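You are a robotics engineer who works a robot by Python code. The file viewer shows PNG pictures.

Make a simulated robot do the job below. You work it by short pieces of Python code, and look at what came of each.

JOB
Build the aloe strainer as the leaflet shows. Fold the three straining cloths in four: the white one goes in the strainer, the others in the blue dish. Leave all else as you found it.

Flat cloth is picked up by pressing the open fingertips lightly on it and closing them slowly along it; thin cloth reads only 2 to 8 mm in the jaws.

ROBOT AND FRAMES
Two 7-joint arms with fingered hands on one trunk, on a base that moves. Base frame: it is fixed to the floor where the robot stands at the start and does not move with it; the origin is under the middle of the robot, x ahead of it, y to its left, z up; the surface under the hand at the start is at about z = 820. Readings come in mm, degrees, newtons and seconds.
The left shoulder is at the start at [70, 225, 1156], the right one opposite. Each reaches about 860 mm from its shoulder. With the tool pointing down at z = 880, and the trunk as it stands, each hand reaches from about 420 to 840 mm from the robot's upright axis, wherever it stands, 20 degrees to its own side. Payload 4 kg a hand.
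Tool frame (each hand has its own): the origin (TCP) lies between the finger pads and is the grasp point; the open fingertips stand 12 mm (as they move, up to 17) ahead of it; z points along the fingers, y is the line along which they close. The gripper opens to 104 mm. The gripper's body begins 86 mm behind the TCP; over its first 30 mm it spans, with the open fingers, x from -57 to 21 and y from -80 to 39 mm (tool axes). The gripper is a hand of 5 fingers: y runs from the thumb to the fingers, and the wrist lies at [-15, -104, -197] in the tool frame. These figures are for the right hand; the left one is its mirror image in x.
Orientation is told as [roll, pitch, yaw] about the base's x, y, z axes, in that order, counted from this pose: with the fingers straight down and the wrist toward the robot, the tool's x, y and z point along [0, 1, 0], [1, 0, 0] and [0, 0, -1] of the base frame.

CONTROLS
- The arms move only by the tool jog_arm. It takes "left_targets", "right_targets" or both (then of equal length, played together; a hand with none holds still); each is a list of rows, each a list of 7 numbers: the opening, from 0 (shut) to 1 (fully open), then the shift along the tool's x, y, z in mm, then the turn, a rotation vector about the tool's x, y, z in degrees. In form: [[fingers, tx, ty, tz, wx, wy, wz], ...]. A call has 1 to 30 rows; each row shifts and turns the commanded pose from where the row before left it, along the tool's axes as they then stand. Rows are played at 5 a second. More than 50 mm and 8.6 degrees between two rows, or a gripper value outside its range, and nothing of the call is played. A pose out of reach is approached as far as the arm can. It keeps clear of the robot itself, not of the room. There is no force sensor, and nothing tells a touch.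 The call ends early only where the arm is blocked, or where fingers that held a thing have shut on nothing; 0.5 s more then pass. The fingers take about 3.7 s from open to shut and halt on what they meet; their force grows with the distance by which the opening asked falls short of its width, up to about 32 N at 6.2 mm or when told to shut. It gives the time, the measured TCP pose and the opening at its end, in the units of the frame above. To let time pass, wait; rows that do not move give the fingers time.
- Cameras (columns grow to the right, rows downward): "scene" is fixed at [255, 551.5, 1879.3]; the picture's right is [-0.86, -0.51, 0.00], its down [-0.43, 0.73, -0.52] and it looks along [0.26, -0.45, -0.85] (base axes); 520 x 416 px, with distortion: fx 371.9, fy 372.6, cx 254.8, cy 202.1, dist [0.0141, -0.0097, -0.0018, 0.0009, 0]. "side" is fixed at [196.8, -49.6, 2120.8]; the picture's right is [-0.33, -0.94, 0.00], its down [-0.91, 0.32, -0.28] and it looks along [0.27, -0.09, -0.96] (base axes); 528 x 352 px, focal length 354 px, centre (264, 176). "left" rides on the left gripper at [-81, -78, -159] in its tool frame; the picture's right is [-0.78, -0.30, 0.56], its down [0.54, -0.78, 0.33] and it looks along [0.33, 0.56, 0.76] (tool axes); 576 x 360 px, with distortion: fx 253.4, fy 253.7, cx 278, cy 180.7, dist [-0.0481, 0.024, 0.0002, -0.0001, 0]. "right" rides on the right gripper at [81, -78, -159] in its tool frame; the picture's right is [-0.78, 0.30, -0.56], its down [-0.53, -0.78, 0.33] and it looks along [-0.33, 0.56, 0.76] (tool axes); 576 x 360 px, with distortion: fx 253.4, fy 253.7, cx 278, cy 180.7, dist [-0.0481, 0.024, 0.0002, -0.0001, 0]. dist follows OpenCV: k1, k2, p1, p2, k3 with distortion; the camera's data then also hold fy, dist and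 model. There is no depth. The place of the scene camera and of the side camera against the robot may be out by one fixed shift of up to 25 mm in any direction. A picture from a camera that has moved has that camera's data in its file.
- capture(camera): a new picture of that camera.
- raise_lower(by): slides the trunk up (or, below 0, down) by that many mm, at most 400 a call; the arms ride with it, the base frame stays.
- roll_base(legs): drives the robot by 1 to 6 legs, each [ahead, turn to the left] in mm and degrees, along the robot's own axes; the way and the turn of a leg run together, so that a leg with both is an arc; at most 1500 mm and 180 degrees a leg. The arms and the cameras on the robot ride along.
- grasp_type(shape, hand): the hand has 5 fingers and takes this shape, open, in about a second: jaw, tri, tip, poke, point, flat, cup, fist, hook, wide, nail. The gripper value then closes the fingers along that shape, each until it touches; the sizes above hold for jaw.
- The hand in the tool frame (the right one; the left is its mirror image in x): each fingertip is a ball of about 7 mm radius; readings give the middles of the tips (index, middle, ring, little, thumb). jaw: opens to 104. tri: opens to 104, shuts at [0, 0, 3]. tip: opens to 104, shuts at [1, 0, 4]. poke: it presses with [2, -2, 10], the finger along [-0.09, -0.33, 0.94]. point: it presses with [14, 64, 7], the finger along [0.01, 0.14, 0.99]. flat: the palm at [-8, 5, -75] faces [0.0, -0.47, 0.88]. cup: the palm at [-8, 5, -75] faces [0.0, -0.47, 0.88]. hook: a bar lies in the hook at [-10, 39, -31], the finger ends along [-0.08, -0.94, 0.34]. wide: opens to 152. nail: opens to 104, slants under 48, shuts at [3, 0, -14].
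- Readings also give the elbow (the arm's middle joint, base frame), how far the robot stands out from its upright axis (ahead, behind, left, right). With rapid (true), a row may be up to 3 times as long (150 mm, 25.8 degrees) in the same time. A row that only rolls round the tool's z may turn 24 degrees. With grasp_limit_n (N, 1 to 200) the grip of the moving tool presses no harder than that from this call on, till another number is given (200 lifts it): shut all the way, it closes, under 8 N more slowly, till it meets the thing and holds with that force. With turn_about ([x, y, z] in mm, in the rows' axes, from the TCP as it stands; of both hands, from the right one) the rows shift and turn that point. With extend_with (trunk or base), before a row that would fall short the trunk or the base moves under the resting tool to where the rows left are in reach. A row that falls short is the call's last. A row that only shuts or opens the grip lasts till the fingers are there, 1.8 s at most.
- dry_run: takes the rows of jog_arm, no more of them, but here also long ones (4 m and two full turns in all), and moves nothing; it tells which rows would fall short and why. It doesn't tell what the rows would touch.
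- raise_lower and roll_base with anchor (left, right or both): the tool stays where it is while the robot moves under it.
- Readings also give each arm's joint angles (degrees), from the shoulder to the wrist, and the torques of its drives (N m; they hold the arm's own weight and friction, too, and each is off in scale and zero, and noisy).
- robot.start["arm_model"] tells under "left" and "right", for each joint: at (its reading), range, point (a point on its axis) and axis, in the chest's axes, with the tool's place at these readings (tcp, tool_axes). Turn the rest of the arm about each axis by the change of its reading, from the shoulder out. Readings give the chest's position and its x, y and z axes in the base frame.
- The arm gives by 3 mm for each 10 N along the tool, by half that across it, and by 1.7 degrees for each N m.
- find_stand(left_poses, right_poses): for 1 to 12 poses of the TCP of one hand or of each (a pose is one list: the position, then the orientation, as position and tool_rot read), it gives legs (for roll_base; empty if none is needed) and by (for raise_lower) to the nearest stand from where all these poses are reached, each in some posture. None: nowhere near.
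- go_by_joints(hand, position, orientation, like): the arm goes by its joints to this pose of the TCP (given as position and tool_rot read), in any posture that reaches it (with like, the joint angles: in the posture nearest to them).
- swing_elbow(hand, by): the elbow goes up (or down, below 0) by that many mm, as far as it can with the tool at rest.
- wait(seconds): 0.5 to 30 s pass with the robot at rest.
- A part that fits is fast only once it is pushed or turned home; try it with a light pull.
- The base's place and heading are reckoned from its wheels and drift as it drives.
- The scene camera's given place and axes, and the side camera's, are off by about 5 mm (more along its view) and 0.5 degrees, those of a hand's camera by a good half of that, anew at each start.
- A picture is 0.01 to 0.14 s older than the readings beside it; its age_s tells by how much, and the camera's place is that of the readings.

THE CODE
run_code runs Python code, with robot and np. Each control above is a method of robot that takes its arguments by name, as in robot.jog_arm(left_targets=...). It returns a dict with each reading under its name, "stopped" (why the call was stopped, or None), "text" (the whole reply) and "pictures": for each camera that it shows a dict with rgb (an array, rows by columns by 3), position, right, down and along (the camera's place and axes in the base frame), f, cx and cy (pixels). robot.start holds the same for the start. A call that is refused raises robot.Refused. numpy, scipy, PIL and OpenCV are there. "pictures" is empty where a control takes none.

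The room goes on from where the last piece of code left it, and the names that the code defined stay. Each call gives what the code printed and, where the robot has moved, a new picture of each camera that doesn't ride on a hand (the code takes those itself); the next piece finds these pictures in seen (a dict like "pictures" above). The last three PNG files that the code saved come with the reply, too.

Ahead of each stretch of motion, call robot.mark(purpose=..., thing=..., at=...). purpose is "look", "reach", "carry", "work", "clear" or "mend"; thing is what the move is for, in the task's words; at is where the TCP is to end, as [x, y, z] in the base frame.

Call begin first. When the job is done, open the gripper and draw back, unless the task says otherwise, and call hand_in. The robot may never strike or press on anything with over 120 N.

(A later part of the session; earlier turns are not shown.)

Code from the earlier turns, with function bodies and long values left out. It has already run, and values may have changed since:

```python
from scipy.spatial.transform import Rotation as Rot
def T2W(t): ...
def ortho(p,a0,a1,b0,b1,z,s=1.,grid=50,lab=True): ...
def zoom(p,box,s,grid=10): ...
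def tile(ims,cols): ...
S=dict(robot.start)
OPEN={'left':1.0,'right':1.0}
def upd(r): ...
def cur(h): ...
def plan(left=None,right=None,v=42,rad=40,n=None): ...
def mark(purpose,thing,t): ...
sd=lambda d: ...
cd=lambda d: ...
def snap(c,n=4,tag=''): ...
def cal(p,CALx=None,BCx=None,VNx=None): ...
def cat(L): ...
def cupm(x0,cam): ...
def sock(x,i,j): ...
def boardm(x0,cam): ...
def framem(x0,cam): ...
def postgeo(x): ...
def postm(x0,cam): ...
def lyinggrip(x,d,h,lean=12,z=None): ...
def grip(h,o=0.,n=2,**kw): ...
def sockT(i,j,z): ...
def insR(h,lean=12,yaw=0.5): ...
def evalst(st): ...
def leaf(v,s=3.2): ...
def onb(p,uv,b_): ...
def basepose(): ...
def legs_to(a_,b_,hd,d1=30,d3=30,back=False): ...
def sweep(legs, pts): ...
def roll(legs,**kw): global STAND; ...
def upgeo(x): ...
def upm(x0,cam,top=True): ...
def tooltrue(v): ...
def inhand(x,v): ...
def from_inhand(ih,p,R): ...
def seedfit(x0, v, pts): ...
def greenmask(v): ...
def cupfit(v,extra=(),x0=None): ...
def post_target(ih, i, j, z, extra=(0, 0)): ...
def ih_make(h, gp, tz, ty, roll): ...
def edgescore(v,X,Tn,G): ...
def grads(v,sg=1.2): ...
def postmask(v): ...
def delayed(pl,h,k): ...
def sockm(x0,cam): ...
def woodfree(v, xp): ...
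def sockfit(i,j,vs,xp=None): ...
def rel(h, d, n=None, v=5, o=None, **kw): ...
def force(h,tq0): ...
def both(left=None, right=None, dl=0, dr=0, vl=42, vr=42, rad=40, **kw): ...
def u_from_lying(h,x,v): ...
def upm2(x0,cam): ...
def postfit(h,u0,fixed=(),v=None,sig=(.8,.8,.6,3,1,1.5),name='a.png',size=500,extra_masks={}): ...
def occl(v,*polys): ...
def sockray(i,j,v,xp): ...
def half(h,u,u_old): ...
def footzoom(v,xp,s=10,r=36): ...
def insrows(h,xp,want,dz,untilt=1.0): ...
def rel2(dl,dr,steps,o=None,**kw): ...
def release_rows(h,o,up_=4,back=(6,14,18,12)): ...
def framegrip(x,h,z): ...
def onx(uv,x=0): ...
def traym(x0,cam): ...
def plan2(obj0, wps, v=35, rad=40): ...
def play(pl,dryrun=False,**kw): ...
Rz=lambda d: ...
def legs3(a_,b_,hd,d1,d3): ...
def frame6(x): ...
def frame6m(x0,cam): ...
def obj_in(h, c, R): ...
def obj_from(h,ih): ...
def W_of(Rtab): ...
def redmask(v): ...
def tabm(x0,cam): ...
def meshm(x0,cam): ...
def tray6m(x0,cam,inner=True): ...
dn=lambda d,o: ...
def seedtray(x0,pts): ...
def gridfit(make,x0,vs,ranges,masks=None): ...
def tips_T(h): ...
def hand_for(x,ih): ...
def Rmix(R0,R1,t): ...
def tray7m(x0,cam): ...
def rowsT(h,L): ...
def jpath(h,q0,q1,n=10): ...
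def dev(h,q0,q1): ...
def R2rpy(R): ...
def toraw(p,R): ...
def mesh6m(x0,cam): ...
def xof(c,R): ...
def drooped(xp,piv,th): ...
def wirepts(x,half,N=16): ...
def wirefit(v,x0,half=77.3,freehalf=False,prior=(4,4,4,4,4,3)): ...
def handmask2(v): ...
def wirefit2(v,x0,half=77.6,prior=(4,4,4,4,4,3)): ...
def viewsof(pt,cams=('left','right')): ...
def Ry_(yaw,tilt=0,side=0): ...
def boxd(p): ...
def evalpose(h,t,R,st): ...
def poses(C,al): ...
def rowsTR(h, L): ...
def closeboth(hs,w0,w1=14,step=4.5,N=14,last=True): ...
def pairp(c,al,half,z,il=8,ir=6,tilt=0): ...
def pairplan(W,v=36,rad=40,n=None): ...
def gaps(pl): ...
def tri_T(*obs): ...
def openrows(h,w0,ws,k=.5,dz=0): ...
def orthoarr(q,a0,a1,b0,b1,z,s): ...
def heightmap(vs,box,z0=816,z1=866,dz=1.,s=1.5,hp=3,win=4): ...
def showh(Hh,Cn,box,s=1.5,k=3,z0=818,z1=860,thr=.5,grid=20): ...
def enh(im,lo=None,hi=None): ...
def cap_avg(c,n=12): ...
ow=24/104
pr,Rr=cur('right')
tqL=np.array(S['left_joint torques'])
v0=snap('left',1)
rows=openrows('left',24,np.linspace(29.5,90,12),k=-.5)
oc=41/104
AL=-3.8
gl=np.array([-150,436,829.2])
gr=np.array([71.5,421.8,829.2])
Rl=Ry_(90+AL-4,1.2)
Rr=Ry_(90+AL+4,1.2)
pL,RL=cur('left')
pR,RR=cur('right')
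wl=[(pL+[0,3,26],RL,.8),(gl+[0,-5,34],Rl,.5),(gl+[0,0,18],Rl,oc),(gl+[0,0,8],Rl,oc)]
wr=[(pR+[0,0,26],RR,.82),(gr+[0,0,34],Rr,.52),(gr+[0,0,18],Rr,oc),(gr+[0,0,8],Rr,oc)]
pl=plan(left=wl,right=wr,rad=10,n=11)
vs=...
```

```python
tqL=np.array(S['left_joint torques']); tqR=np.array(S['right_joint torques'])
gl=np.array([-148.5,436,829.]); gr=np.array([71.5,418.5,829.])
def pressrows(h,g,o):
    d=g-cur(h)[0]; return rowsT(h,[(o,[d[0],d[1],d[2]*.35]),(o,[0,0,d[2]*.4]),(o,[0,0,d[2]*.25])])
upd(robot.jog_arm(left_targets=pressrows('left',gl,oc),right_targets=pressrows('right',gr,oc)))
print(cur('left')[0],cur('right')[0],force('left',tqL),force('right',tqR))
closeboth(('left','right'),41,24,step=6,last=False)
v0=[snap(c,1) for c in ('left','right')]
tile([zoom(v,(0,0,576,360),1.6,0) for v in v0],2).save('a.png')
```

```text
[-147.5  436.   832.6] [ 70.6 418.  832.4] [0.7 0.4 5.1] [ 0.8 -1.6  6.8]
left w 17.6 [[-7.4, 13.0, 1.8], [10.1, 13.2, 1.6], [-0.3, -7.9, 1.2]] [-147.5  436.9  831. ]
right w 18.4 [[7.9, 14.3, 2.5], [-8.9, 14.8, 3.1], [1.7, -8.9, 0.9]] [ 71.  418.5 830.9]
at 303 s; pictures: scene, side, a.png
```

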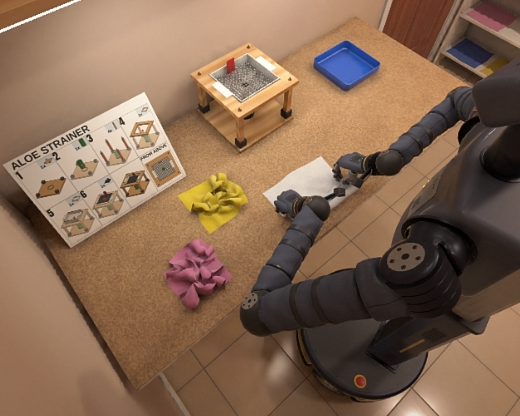

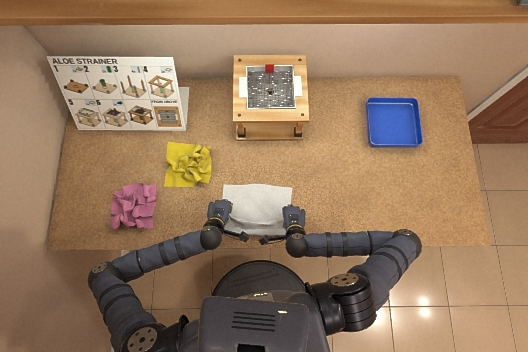

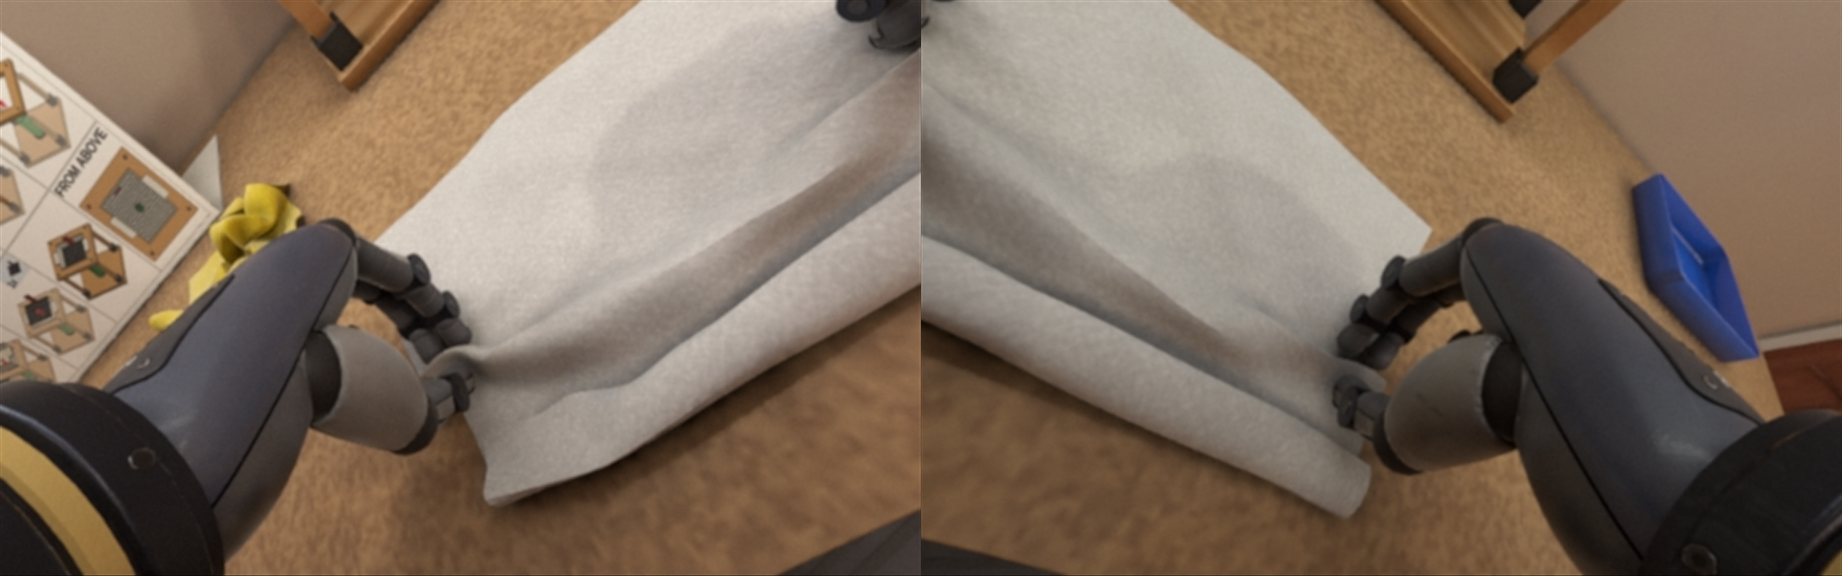

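```python
upd(robot.jog_arm(left_targets=[[0,0,0,0,0,0,0]],right_targets=[[0,0,0,0,0,0,0]],grasp_limit_n=14)); OPEN['left']=OPEN['right']=0
for h in('left','right'): print(h,S[h+'_width'],[S[h+'_fingertips'][k] for k in(0,1,4)])
c0=(cur('left')[0]+cur('right')[0])/2
AL=4; fv=np.array([-sd(AL),cd(AL),0]); rv=np.array([cd(AL),sd(AL),0])
W=[(c0[:2]+[0,4],-3.8,110,862,4,4),(c0[:2]+[0,45],-2,110,940,4,4),((-45,560),2,110,980,4,4),((-48,645),AL,110,980,4,4)]
pl=pairplan(W,v=26,rad=35); gaps(pl)
if play(pl,True):
    mark('work','white straining cloth',pl['right'][1][-1][0])
    play(pl)
    for h in('left','right'): print(h,S[h+'_width'],[S[h+'_fingertips'][k] for k in(0,1,4)])
    vs=[snap(c,1) for c in ('left','right','side','scene')]; print([v['id'] for v in vs])
    tile([zoom(v,(0,0,576,360),1.6,0) for v in vs[:2]],2).save('a.png')
    tile([zoom(vs[2],(200,110,310,190),8,0),zoom(vs[3],(230,90,330,190),6.4,0)],2).save('b.png')
```

```text
left 9.7 [[-8.7, 11.1, 2.8], [9.0, 8.2, 2.1], [-1.5, -3.6, 0.3]]
right 9.7 [[8.0, 9.1, 3.1], [-7.8, 8.2, 1.2], [1.1, -3.5, 0.5]]
spacing [219, 219, 220, 220, 220, 220, 220, 220, 220, 220, 220, 220, 220, 220, 220, 220] cam min 69
15 every row is in reach
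left track: max err 0.0 min margin 24 q end [ 71  17 -79  86  41 -72  57] elbow end [-408.  331. 1161.] min elbow z 1057
right track: max err 0.0 min margin 4 q end [ 59  51 -66 108  40 -76  61] elbow end [ 368.  411. 1158.] min elbow z 1062
left at [-156.5  636.8  977.3] off [ 1.2 -0.5 -2.7] ang 0.3 w 5.0 q [67, 16, -74, 86, 38, -75, 54] elb [-401.0, 325.0, 1143.0]
right at [ 61.8 653.4 978. ] off [ 0.   0.7 -2. ] ang 0.3 w 6.5 q [52, 49, -56, 108, 37, -79, 57] elb [361.0, 396.0, 1129.0]
left 5.0 [[-9.5, 8.8, 4.3], [9.4, 8.6, 2.8], [-0.7, -5.0, 0.6]]
right 6.5 [[8.4, 8.4, 3.1], [-9.2, 5.8, 2.3], [1.1, -2.4, -0.1]]
[312, 313, 314, 315]
at 308 s; pictures: scene, side, a.png, b.png
```

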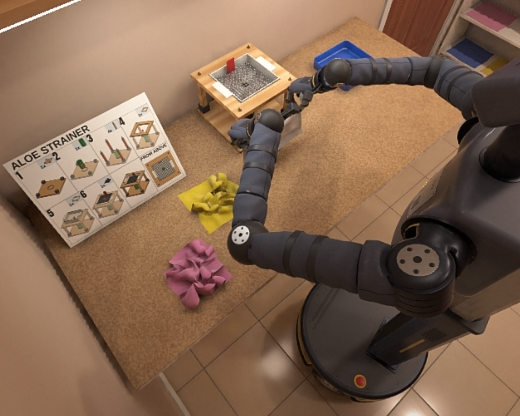

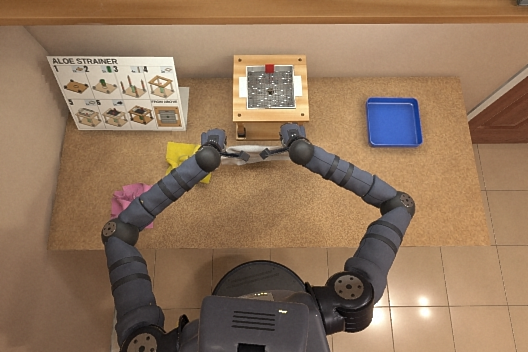

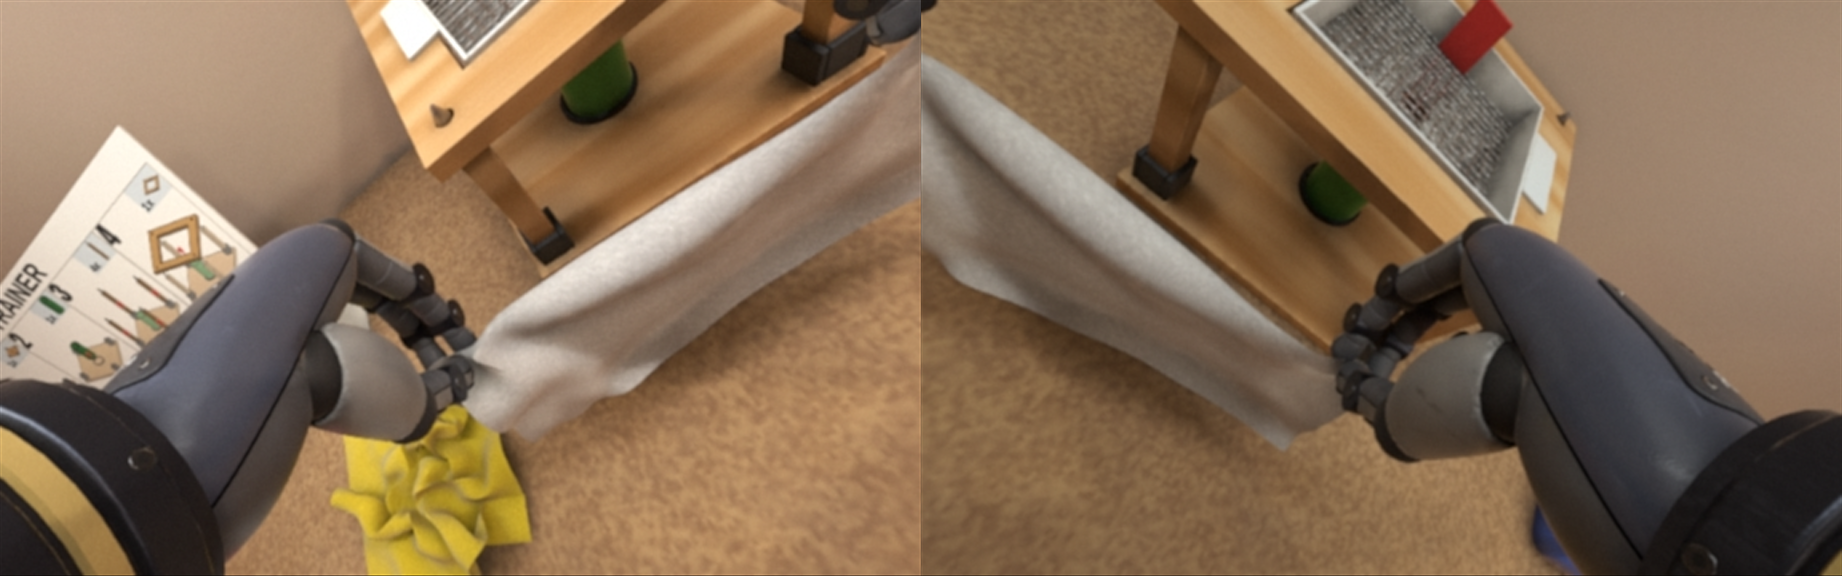

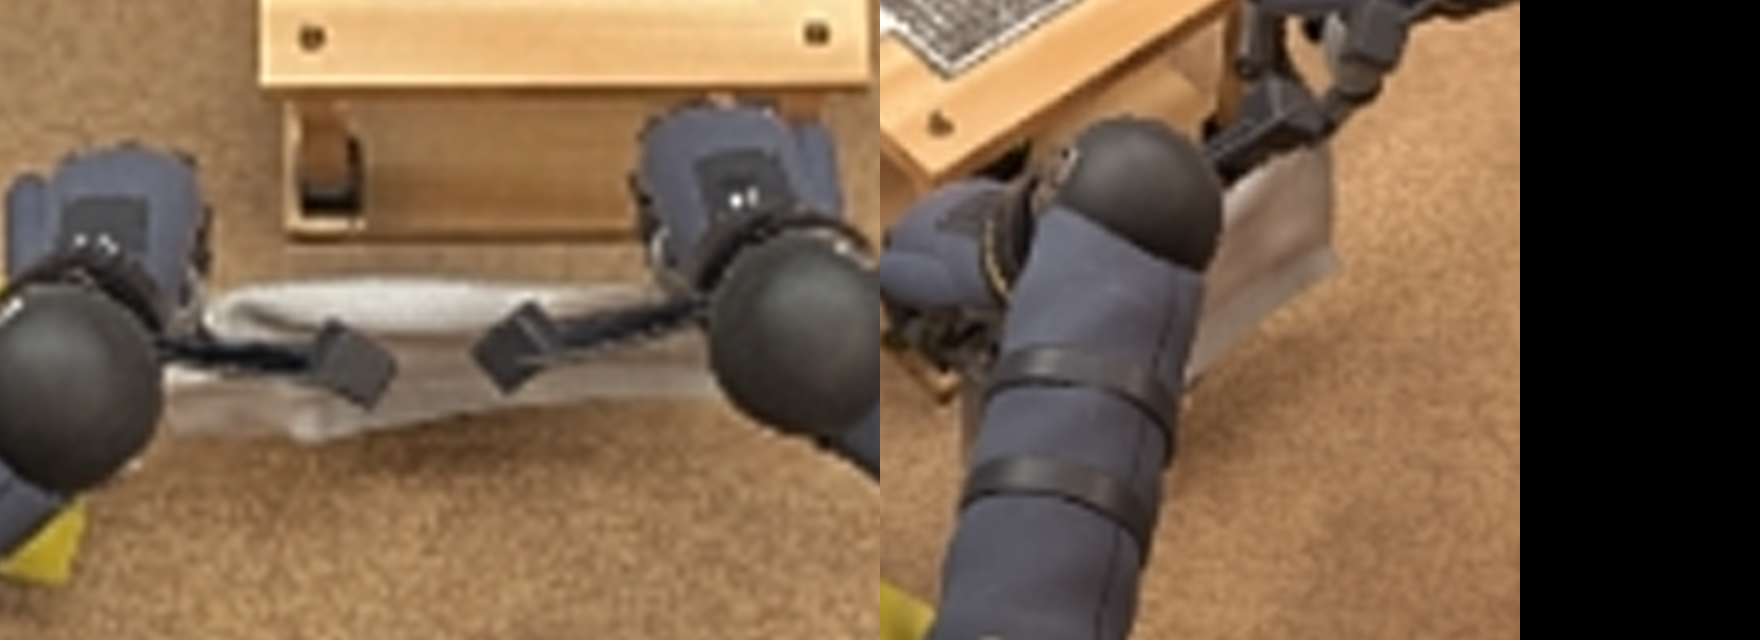

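```python
print(tri_T((313,(228,281)),(315,(301.9,131.9))))
C0=np.array([-48,645,0.])
W=[(C0-15*fv,AL,110,945,4,4,0),(C0-75*fv,AL,110,922,4,4,8),(C0-140*fv,AL,110,880,4,4,20),(C0-185*fv,AL,110,850,4,4,28)]
pl=pairplan(W,v=20,rad=30); gaps(pl)
if play(pl,True):
    mark('work','white straining cloth',pl['right'][1][-1][0])
    play(pl)
    for h in('left','right'): print(h,S[h+'_width'],[S[h+'_fingertips'][k] for k in(0,1,4)])
    vs=[snap(c,1) for c in ('left','right','side','scene')]; print([v['id'] for v in vs])
    tile([zoom(v,(0,0,576,360),1.6,0) for v in vs[:2]],2).save('a.png')
    tile([ortho(cal(v),-220,130,400,640,824,2.6,20) for v in vs],2).save('b.png')
```

```text
(array([ 88.6, 635.1, 867.2]), array([1.3, 1.3]))
spacing [219, 219, 220, 220, 220, 220, 220, 220, 220, 220, 220, 220, 220, 220, 220] cam min 67
14 every row is in reach
left track: max err 0.0 min margin 27 q end [ 20  31 -77 116 -36 -66  77] elbow end [-433.  121.  990.] min elbow z 990
right track: max err 0.0 min margin 14 q end [  1  52 -63 128 -44 -72  92] elbow end [ 414.  238. 1046.] min elbow z 1046
left at [-146.5  452.5  849. ] off [-1.6 -0.3 -1. ] ang 0.1 w 5.4 q [34, 32, -92, 116, -33, -73, 89] elb [-453.0, 170.0, 1024.0]
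right at [ 75.4 468.4 850. ] off [0.7 0.3 0. ] ang 0.4 w 6.1 q [11, 54, -74, 127, -43, -76, 98] elb [415.0, 261.0, 1061.0]
left 5.4 [[-7.7, 10.2, 3.8], [9.4, 8.6, 2.8], [-0.7, -5.0, 0.6]]
right 6.1 [[8.4, 8.4, 3.1], [-9.2, 5.8, 2.3], [1.1, -2.4, -0.1]]
[316, 317, 318, 319]
at 312 s; pictures: scene, side, a.png, b.png
```

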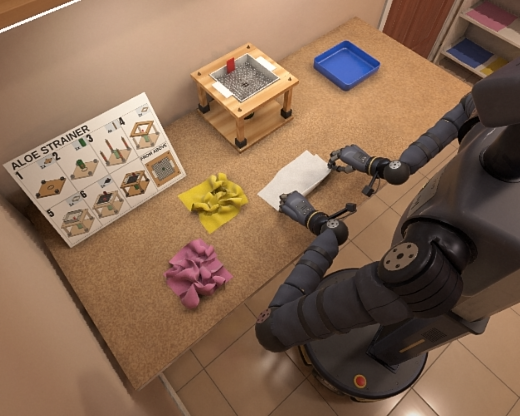

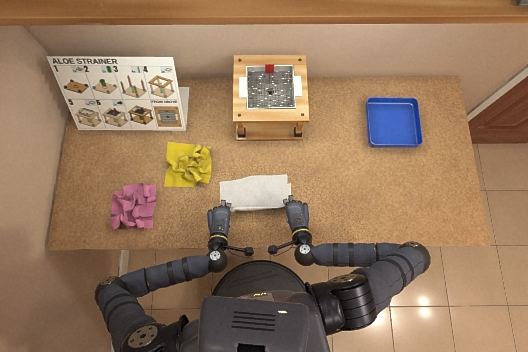

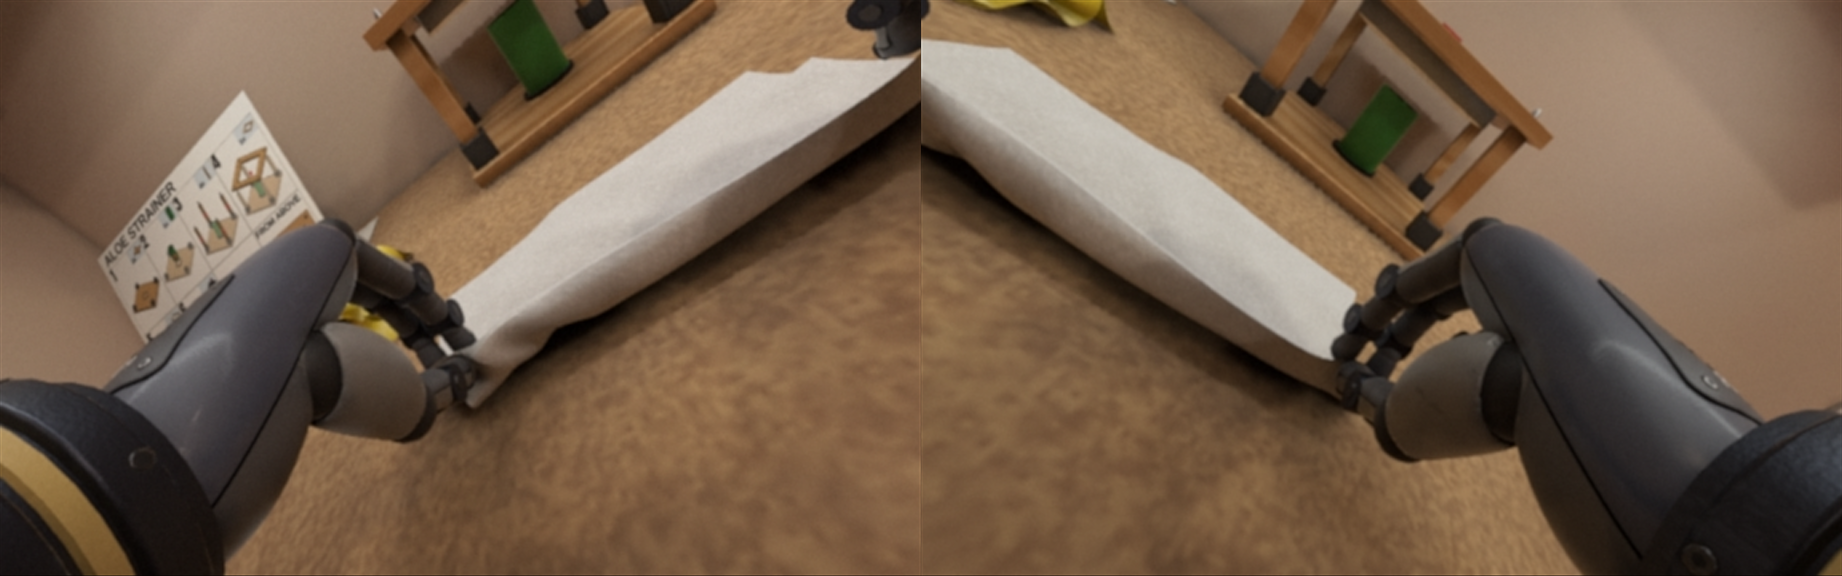

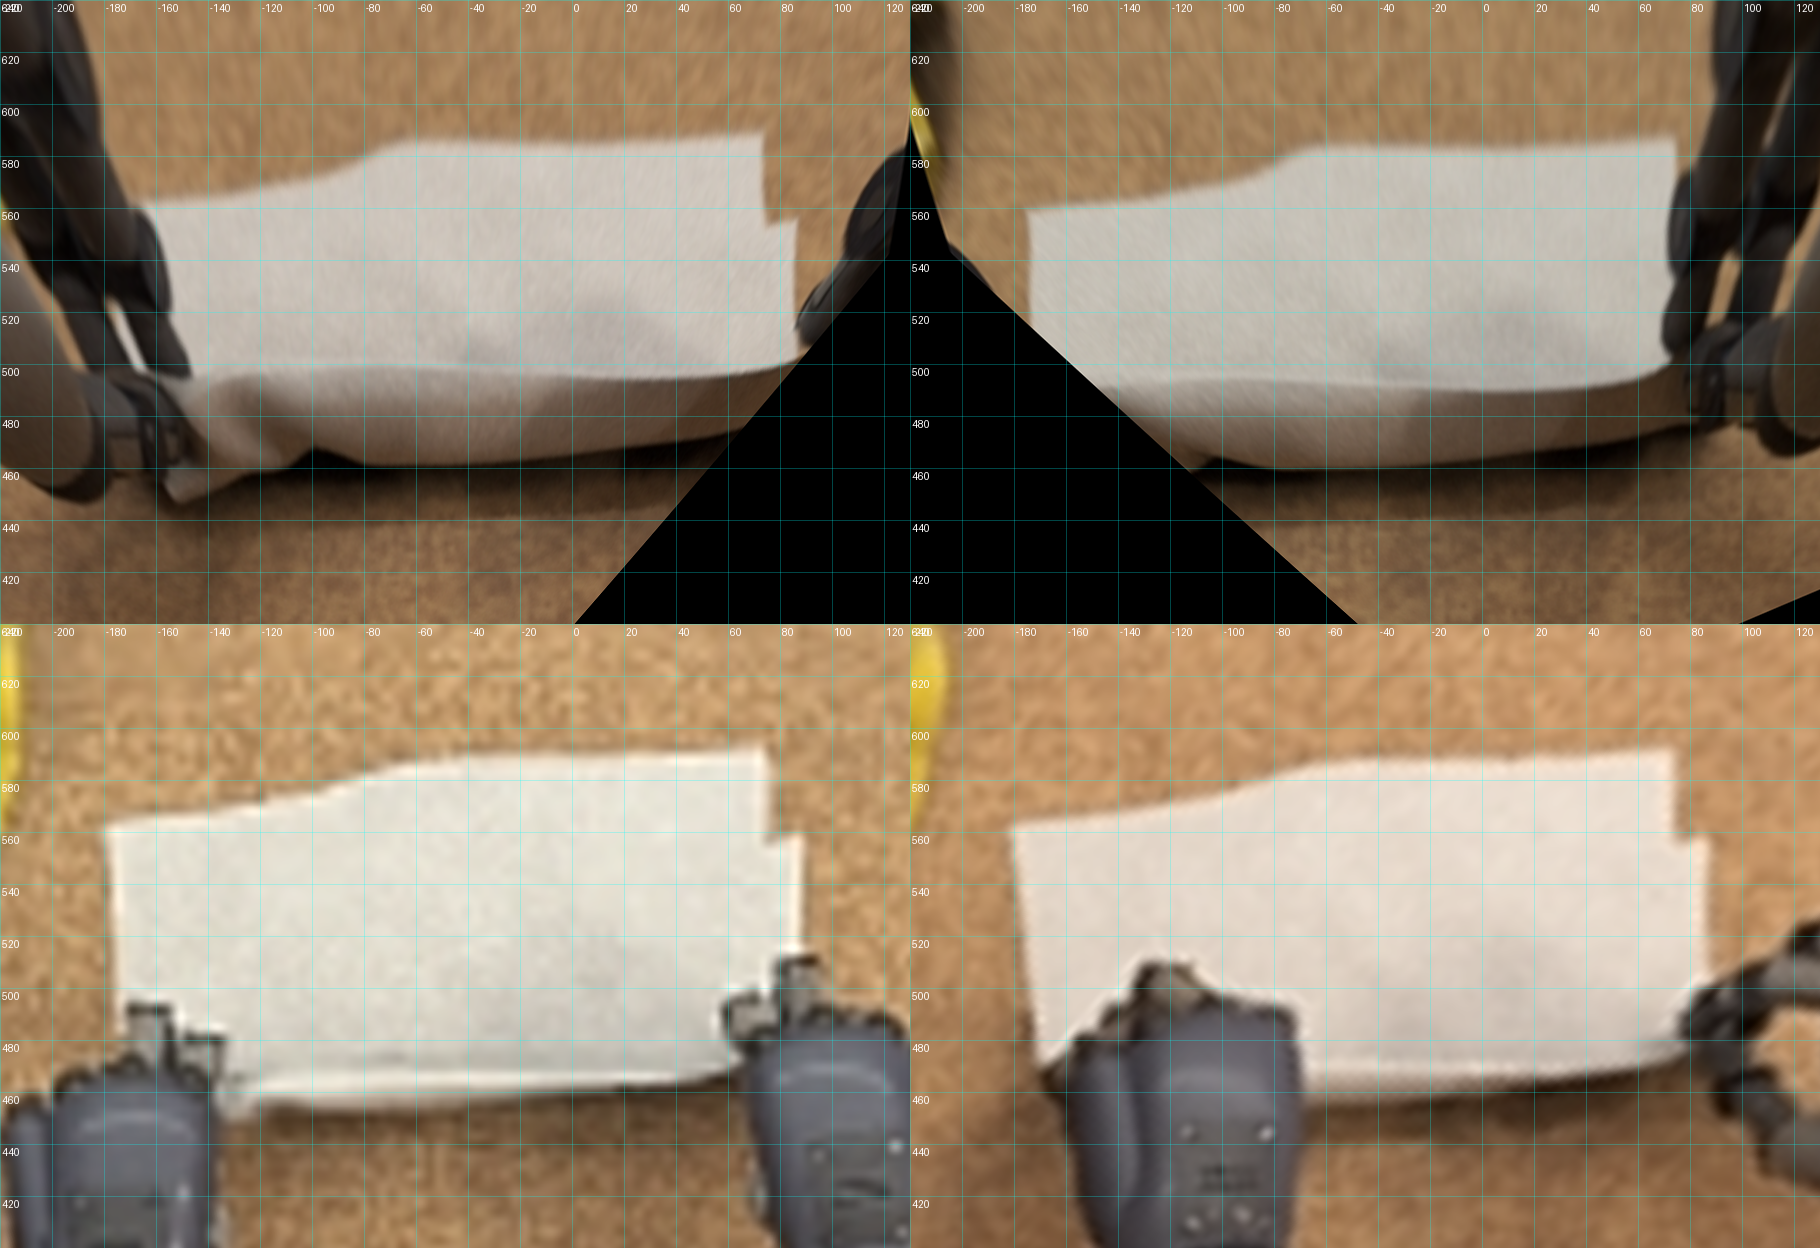

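```python
c0=(cur('left')[0]+cur('right')[0])/2; c0[2]=0
def pw(c,z,o,tilt,half=110,il=4,ir=4):
    a,b=pairp(c,AL,half,z,il,ir,tilt); return (a[0],a[1],o),(b[0],b[1],o)
P=[pw(c0-3*fv,845,0,12),pw(c0-8*fv,843,.1,2),pw(c0-20*fv,842,.33,-3),pw(c0-52*fv,839.5,.36,-3)]
pl=plan(left=[p[0] for p in P],right=[p[1] for p in P],rad=5,n=13); gaps(pl)
print([round(r[0],2) for r in pl['left'][0]],[np.round(p[0][1:]).tolist() for p in pl['left'][1]])
play(pl,True)
```

```text
spacing [222, 222, 222, 221, 221, 220, 220, 220, 220, 220, 220, 220, 220, 220] cam min 68
[0.0, 0.0, 0.0, 0.0, 0.0, 0.02, 0.05, 0.08, 0.17, 0.33, 0.34, 0.35, 0.36] [[452.0, 849.0], [452.0, 849.0], [452.0, 848.0], [451.0, 847.0], [451.0, 846.0], [450.0, 845.0], [449.0, 845.0], [447.0, 844.0], [446.0, 843.0], [441.0, 843.0], [432.0, 842.0], [417.0, 841.0], [406.0, 840.0], [401.0, 840.0]]
13 every row is in reach
left track: max err 0.0 min margin 23 q end [ 28  28 -72 121   5 -85  62] elbow end [-428.  162. 1000.] min elbow z 1000
right track: max err 0.0 min margin 9 q end [  9  53 -57 135   1 -81  76] elbow end [ 411.  268. 1056.] min elbow z 1056
at 312 s; pictures: scene, side
```

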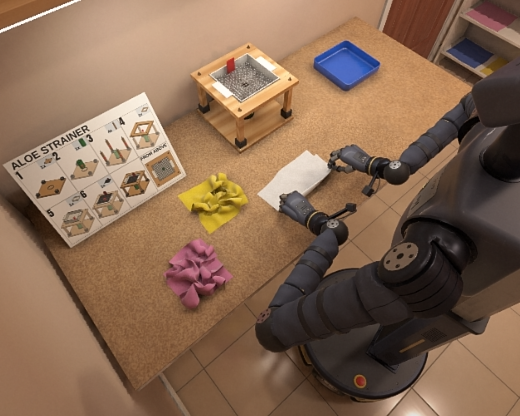

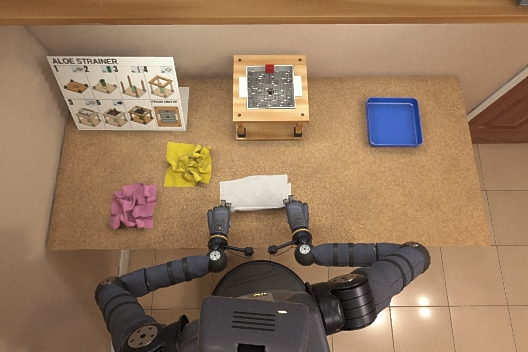

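```python
def keys(h,K,start=None):
    p,R=cur(h) if start is None else start; o=OPEN[h]; rows=[]; ps=[(p,R,o)]
    for n,p1,R1,o1 in K:
        p0,R0,o0=p,R,o; R1=R0 if R1 is None else R1; p1=np.array(p1,float)
        for i in range(1,n+1):
            t=i/n; pn=p0+(p1-p0)*t; Rn=Rmix(R0,R1,t); o=o0+(o1-o0)*t
            rows.append([float(o)]+[float(v) for v in R.T@T2W(pn-p)]+[float(v) for v in Rot.from_matrix(R.T@Rn).as_rotvec(degrees=True)]); p,R=pn,Rn; ps.append((p,R,o))
    return rows,ps
def keys2(K): return {'left':keys('left',[(n,)+P[0] for n,P in K]),'right':keys('right',[(n,)+P[1] for n,P in K])}
pl=keys2([(3,pw(c0-3*fv,845,0,5)),(2,pw(c0-8*fv,843,.12,0)),(3,pw(c0-20*fv,842,.33,-3)),(5,pw(c0-50*fv,839.5,.36,-3))]); gaps(pl)
if play(pl,True):
    mark('work','white straining cloth',pl['right'][1][-1][0])
    play(pl)
    vs=[snap(c,1) for c in ('left','right','side','scene')]; print([v['id'] for v in vs])
    tile([zoom(v,(0,0,576,360),1.6,0) for v in vs[:2]],2).save('a.png')
    tile([ortho(cal(v),-220,130,380,620,824,2.6,20) for v in vs],2).save('b.png')
```

```text
spacing [222, 222, 221, 220, 220, 220, 220, 220, 220, 220, 220, 220, 220, 220] cam min 68
13 every row is in reach
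left track: max err 0.0 min margin 24 q end [ 32  29 -77 120   7 -84  67] elbow end [-438.  179. 1014.] min elbow z 1014
right track: max err 0.0 min margin 9 q end [ 12  54 -61 135   2 -81  78] elbow end [ 412.  279. 1063.] min elbow z 1063
left at [-141.8  403.4  840.2] off [-0.   0.5  0.7] ang 0.1 w 37.1 q [42, 30, -86, 121, 11, -83, 75] elb [-451.0, 208.0, 1043.0]
right at [ 78.1 418.  838.8] off [ 0.5 -0.2 -0.7] ang 0.3 w 37.4 q [19, 56, -69, 135, 2, -82, 82] elb [413.0, 290.0, 1075.0]
[320, 321, 322, 323]
at 315 s; pictures: scene, side, a.png, b.png
```

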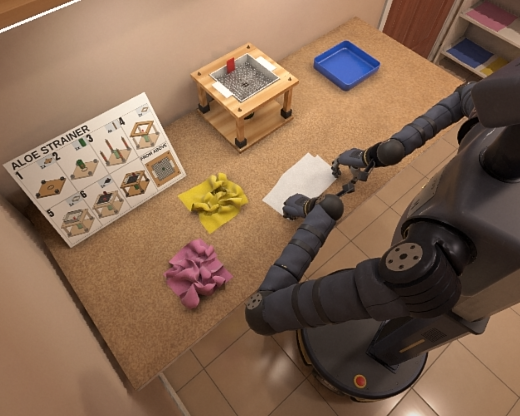

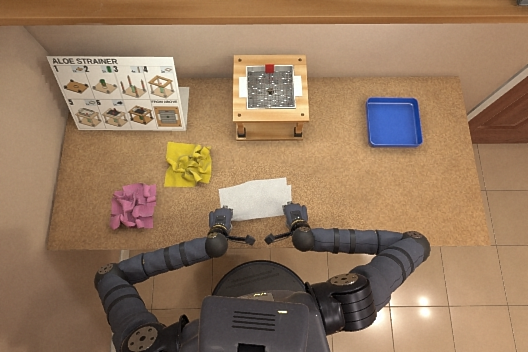

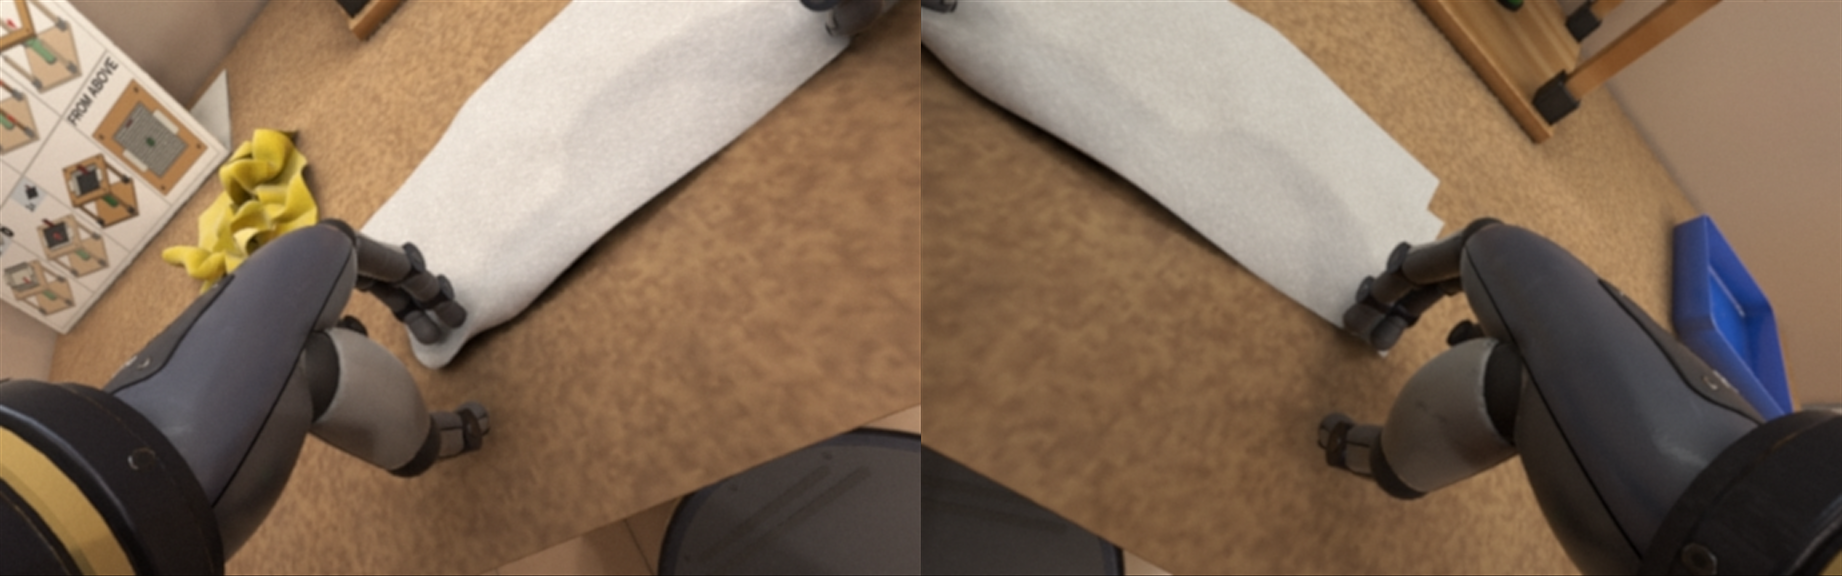

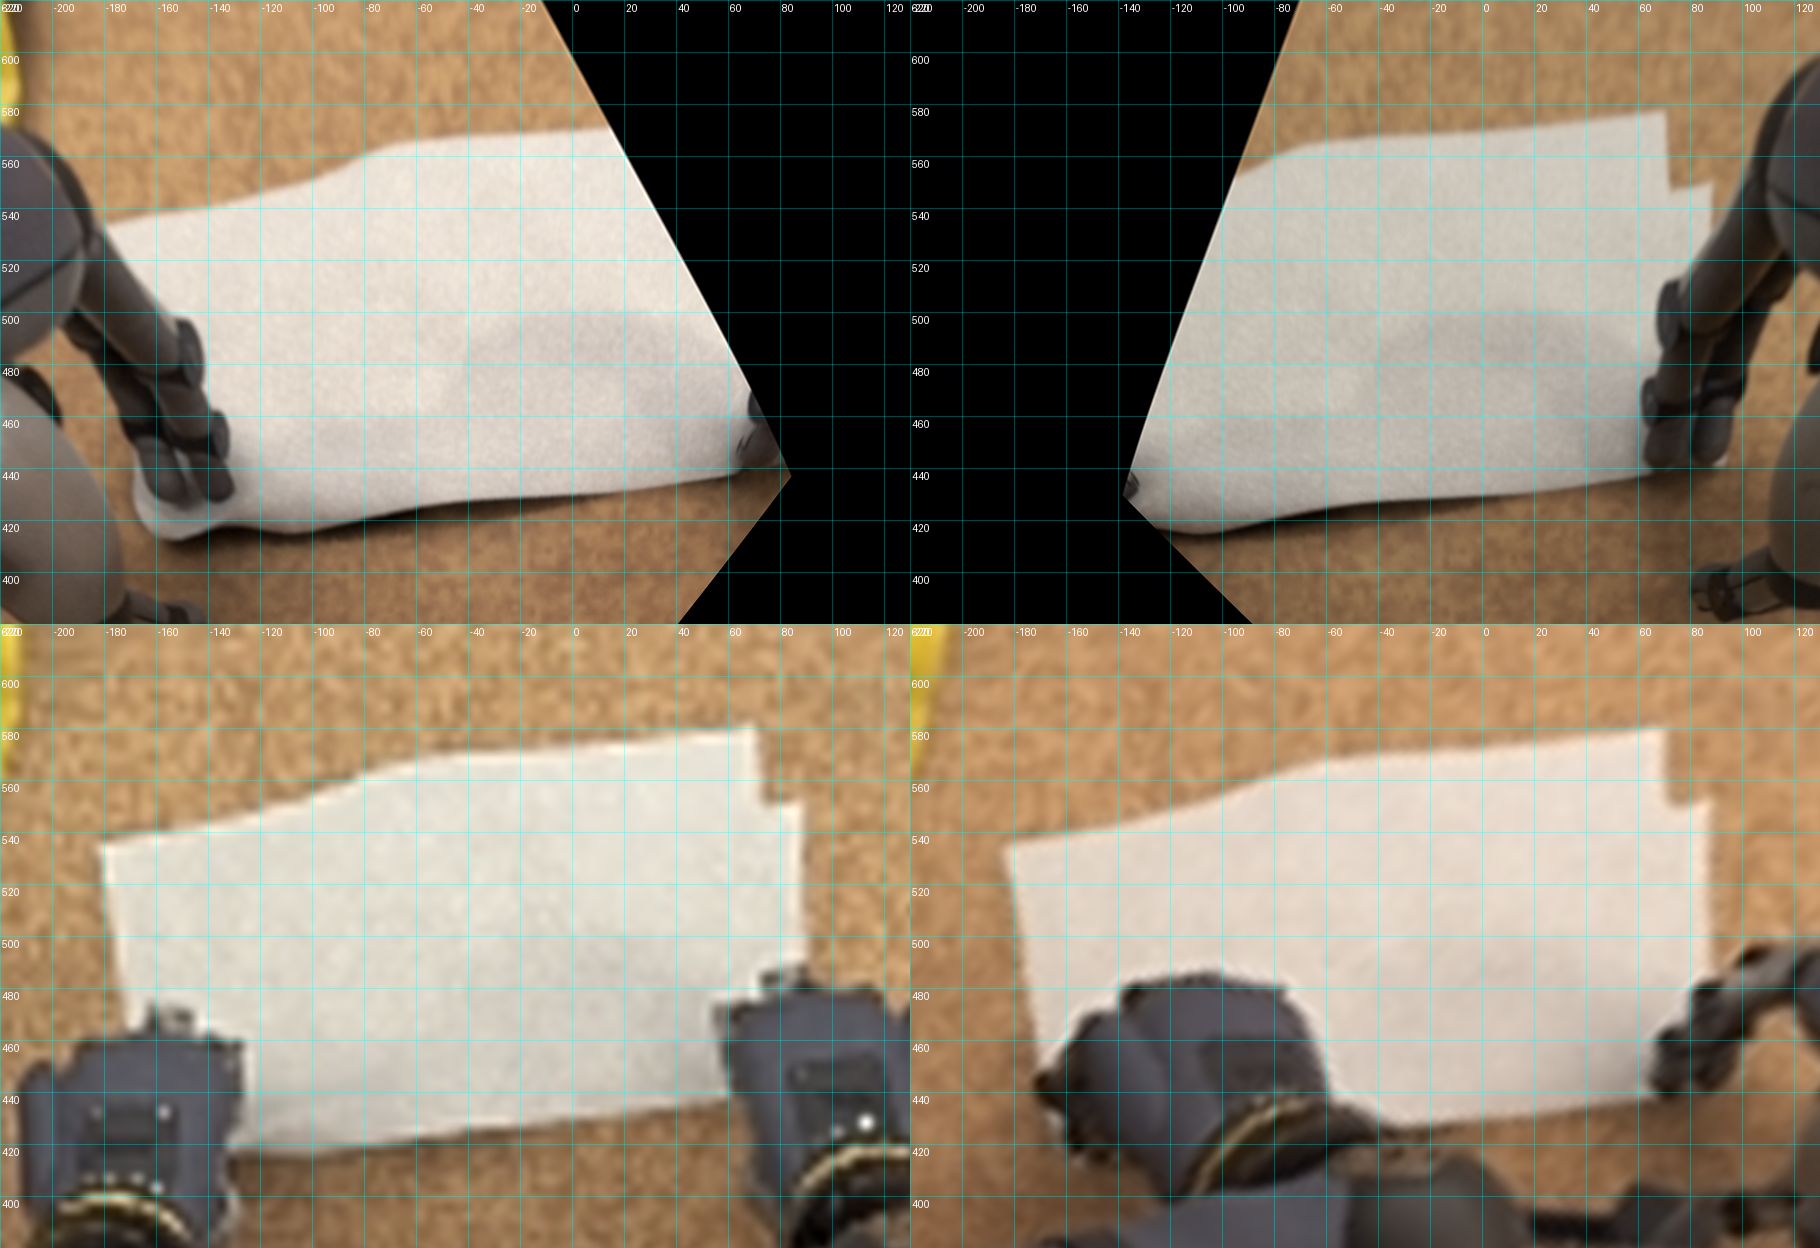

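```python
pL,RL=cur('left'); pR,RR=cur('right')
o2=66/104
g2=np.array([-41.5,450,831.]); R2=Ry_(186,1.2)
mark('reach','white straining cloth',g2)
wl=[(pL+[-5,0,35],RL,.36),(np.array([-300,450,935.]),Ry_(80),.3)]
wr=[(pR+[0,0,30],Ry_(100),.4),(g2+[20,0,50],Ry_(165),o2),(g2+[0,0,24],R2,o2)]
pl=plan(left=wl,right=wr,rad=25,v=40); gaps(pl)
if play(pl,True):
    play(pl)
    vs=[snap(c,1) for c in ('left','right')]+[snap(c,3) for c in ('side','scene')]; print([v['id'] for v in vs])
    tile([zoom(v,(0,0,576,360),1.6,0) for v in vs[:2]],2).save('a.png')
    tile([ortho(cal(v),-220,130,380,620,824,2.6,20) for v in vs],2).save('b.png')
```

```text
spacing [220, 222, 219, 213, 214, 217, 221, 225, 228, 232, 236, 242, 252, 261, 267, 271] cam min 68
15 every row is in reach
left track: max err 0.0 min margin 16 q end [ 50  58 -70 125  39 -62  46] elbow end [-558.  136. 1143.] min elbow z 1043
right track: max err 0.0 min margin 4 q end [ 47  48 -77 111  73 -46 -27] elbow end [ 358.  391. 1106.] min elbow z 1080
left at [-299.5  450.5  934.2] off [ 0.5  0.5 -0.8] ang 0.3 w 31.7 q [54, 58, -75, 125, 39, -60, 49] elb [-561.0, 139.0, 1156.0]
right at [-42.  451.1 854.7] off [-0.5  1.1 -0.3] ang 0.2 w 64.1 q [55, 48, -87, 111, 75, -41, -24] elb [358.0, 399.0, 1130.0]
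[324, 325, 326, 327]
at 318 s; pictures: scene, side, a.png, b.png
```

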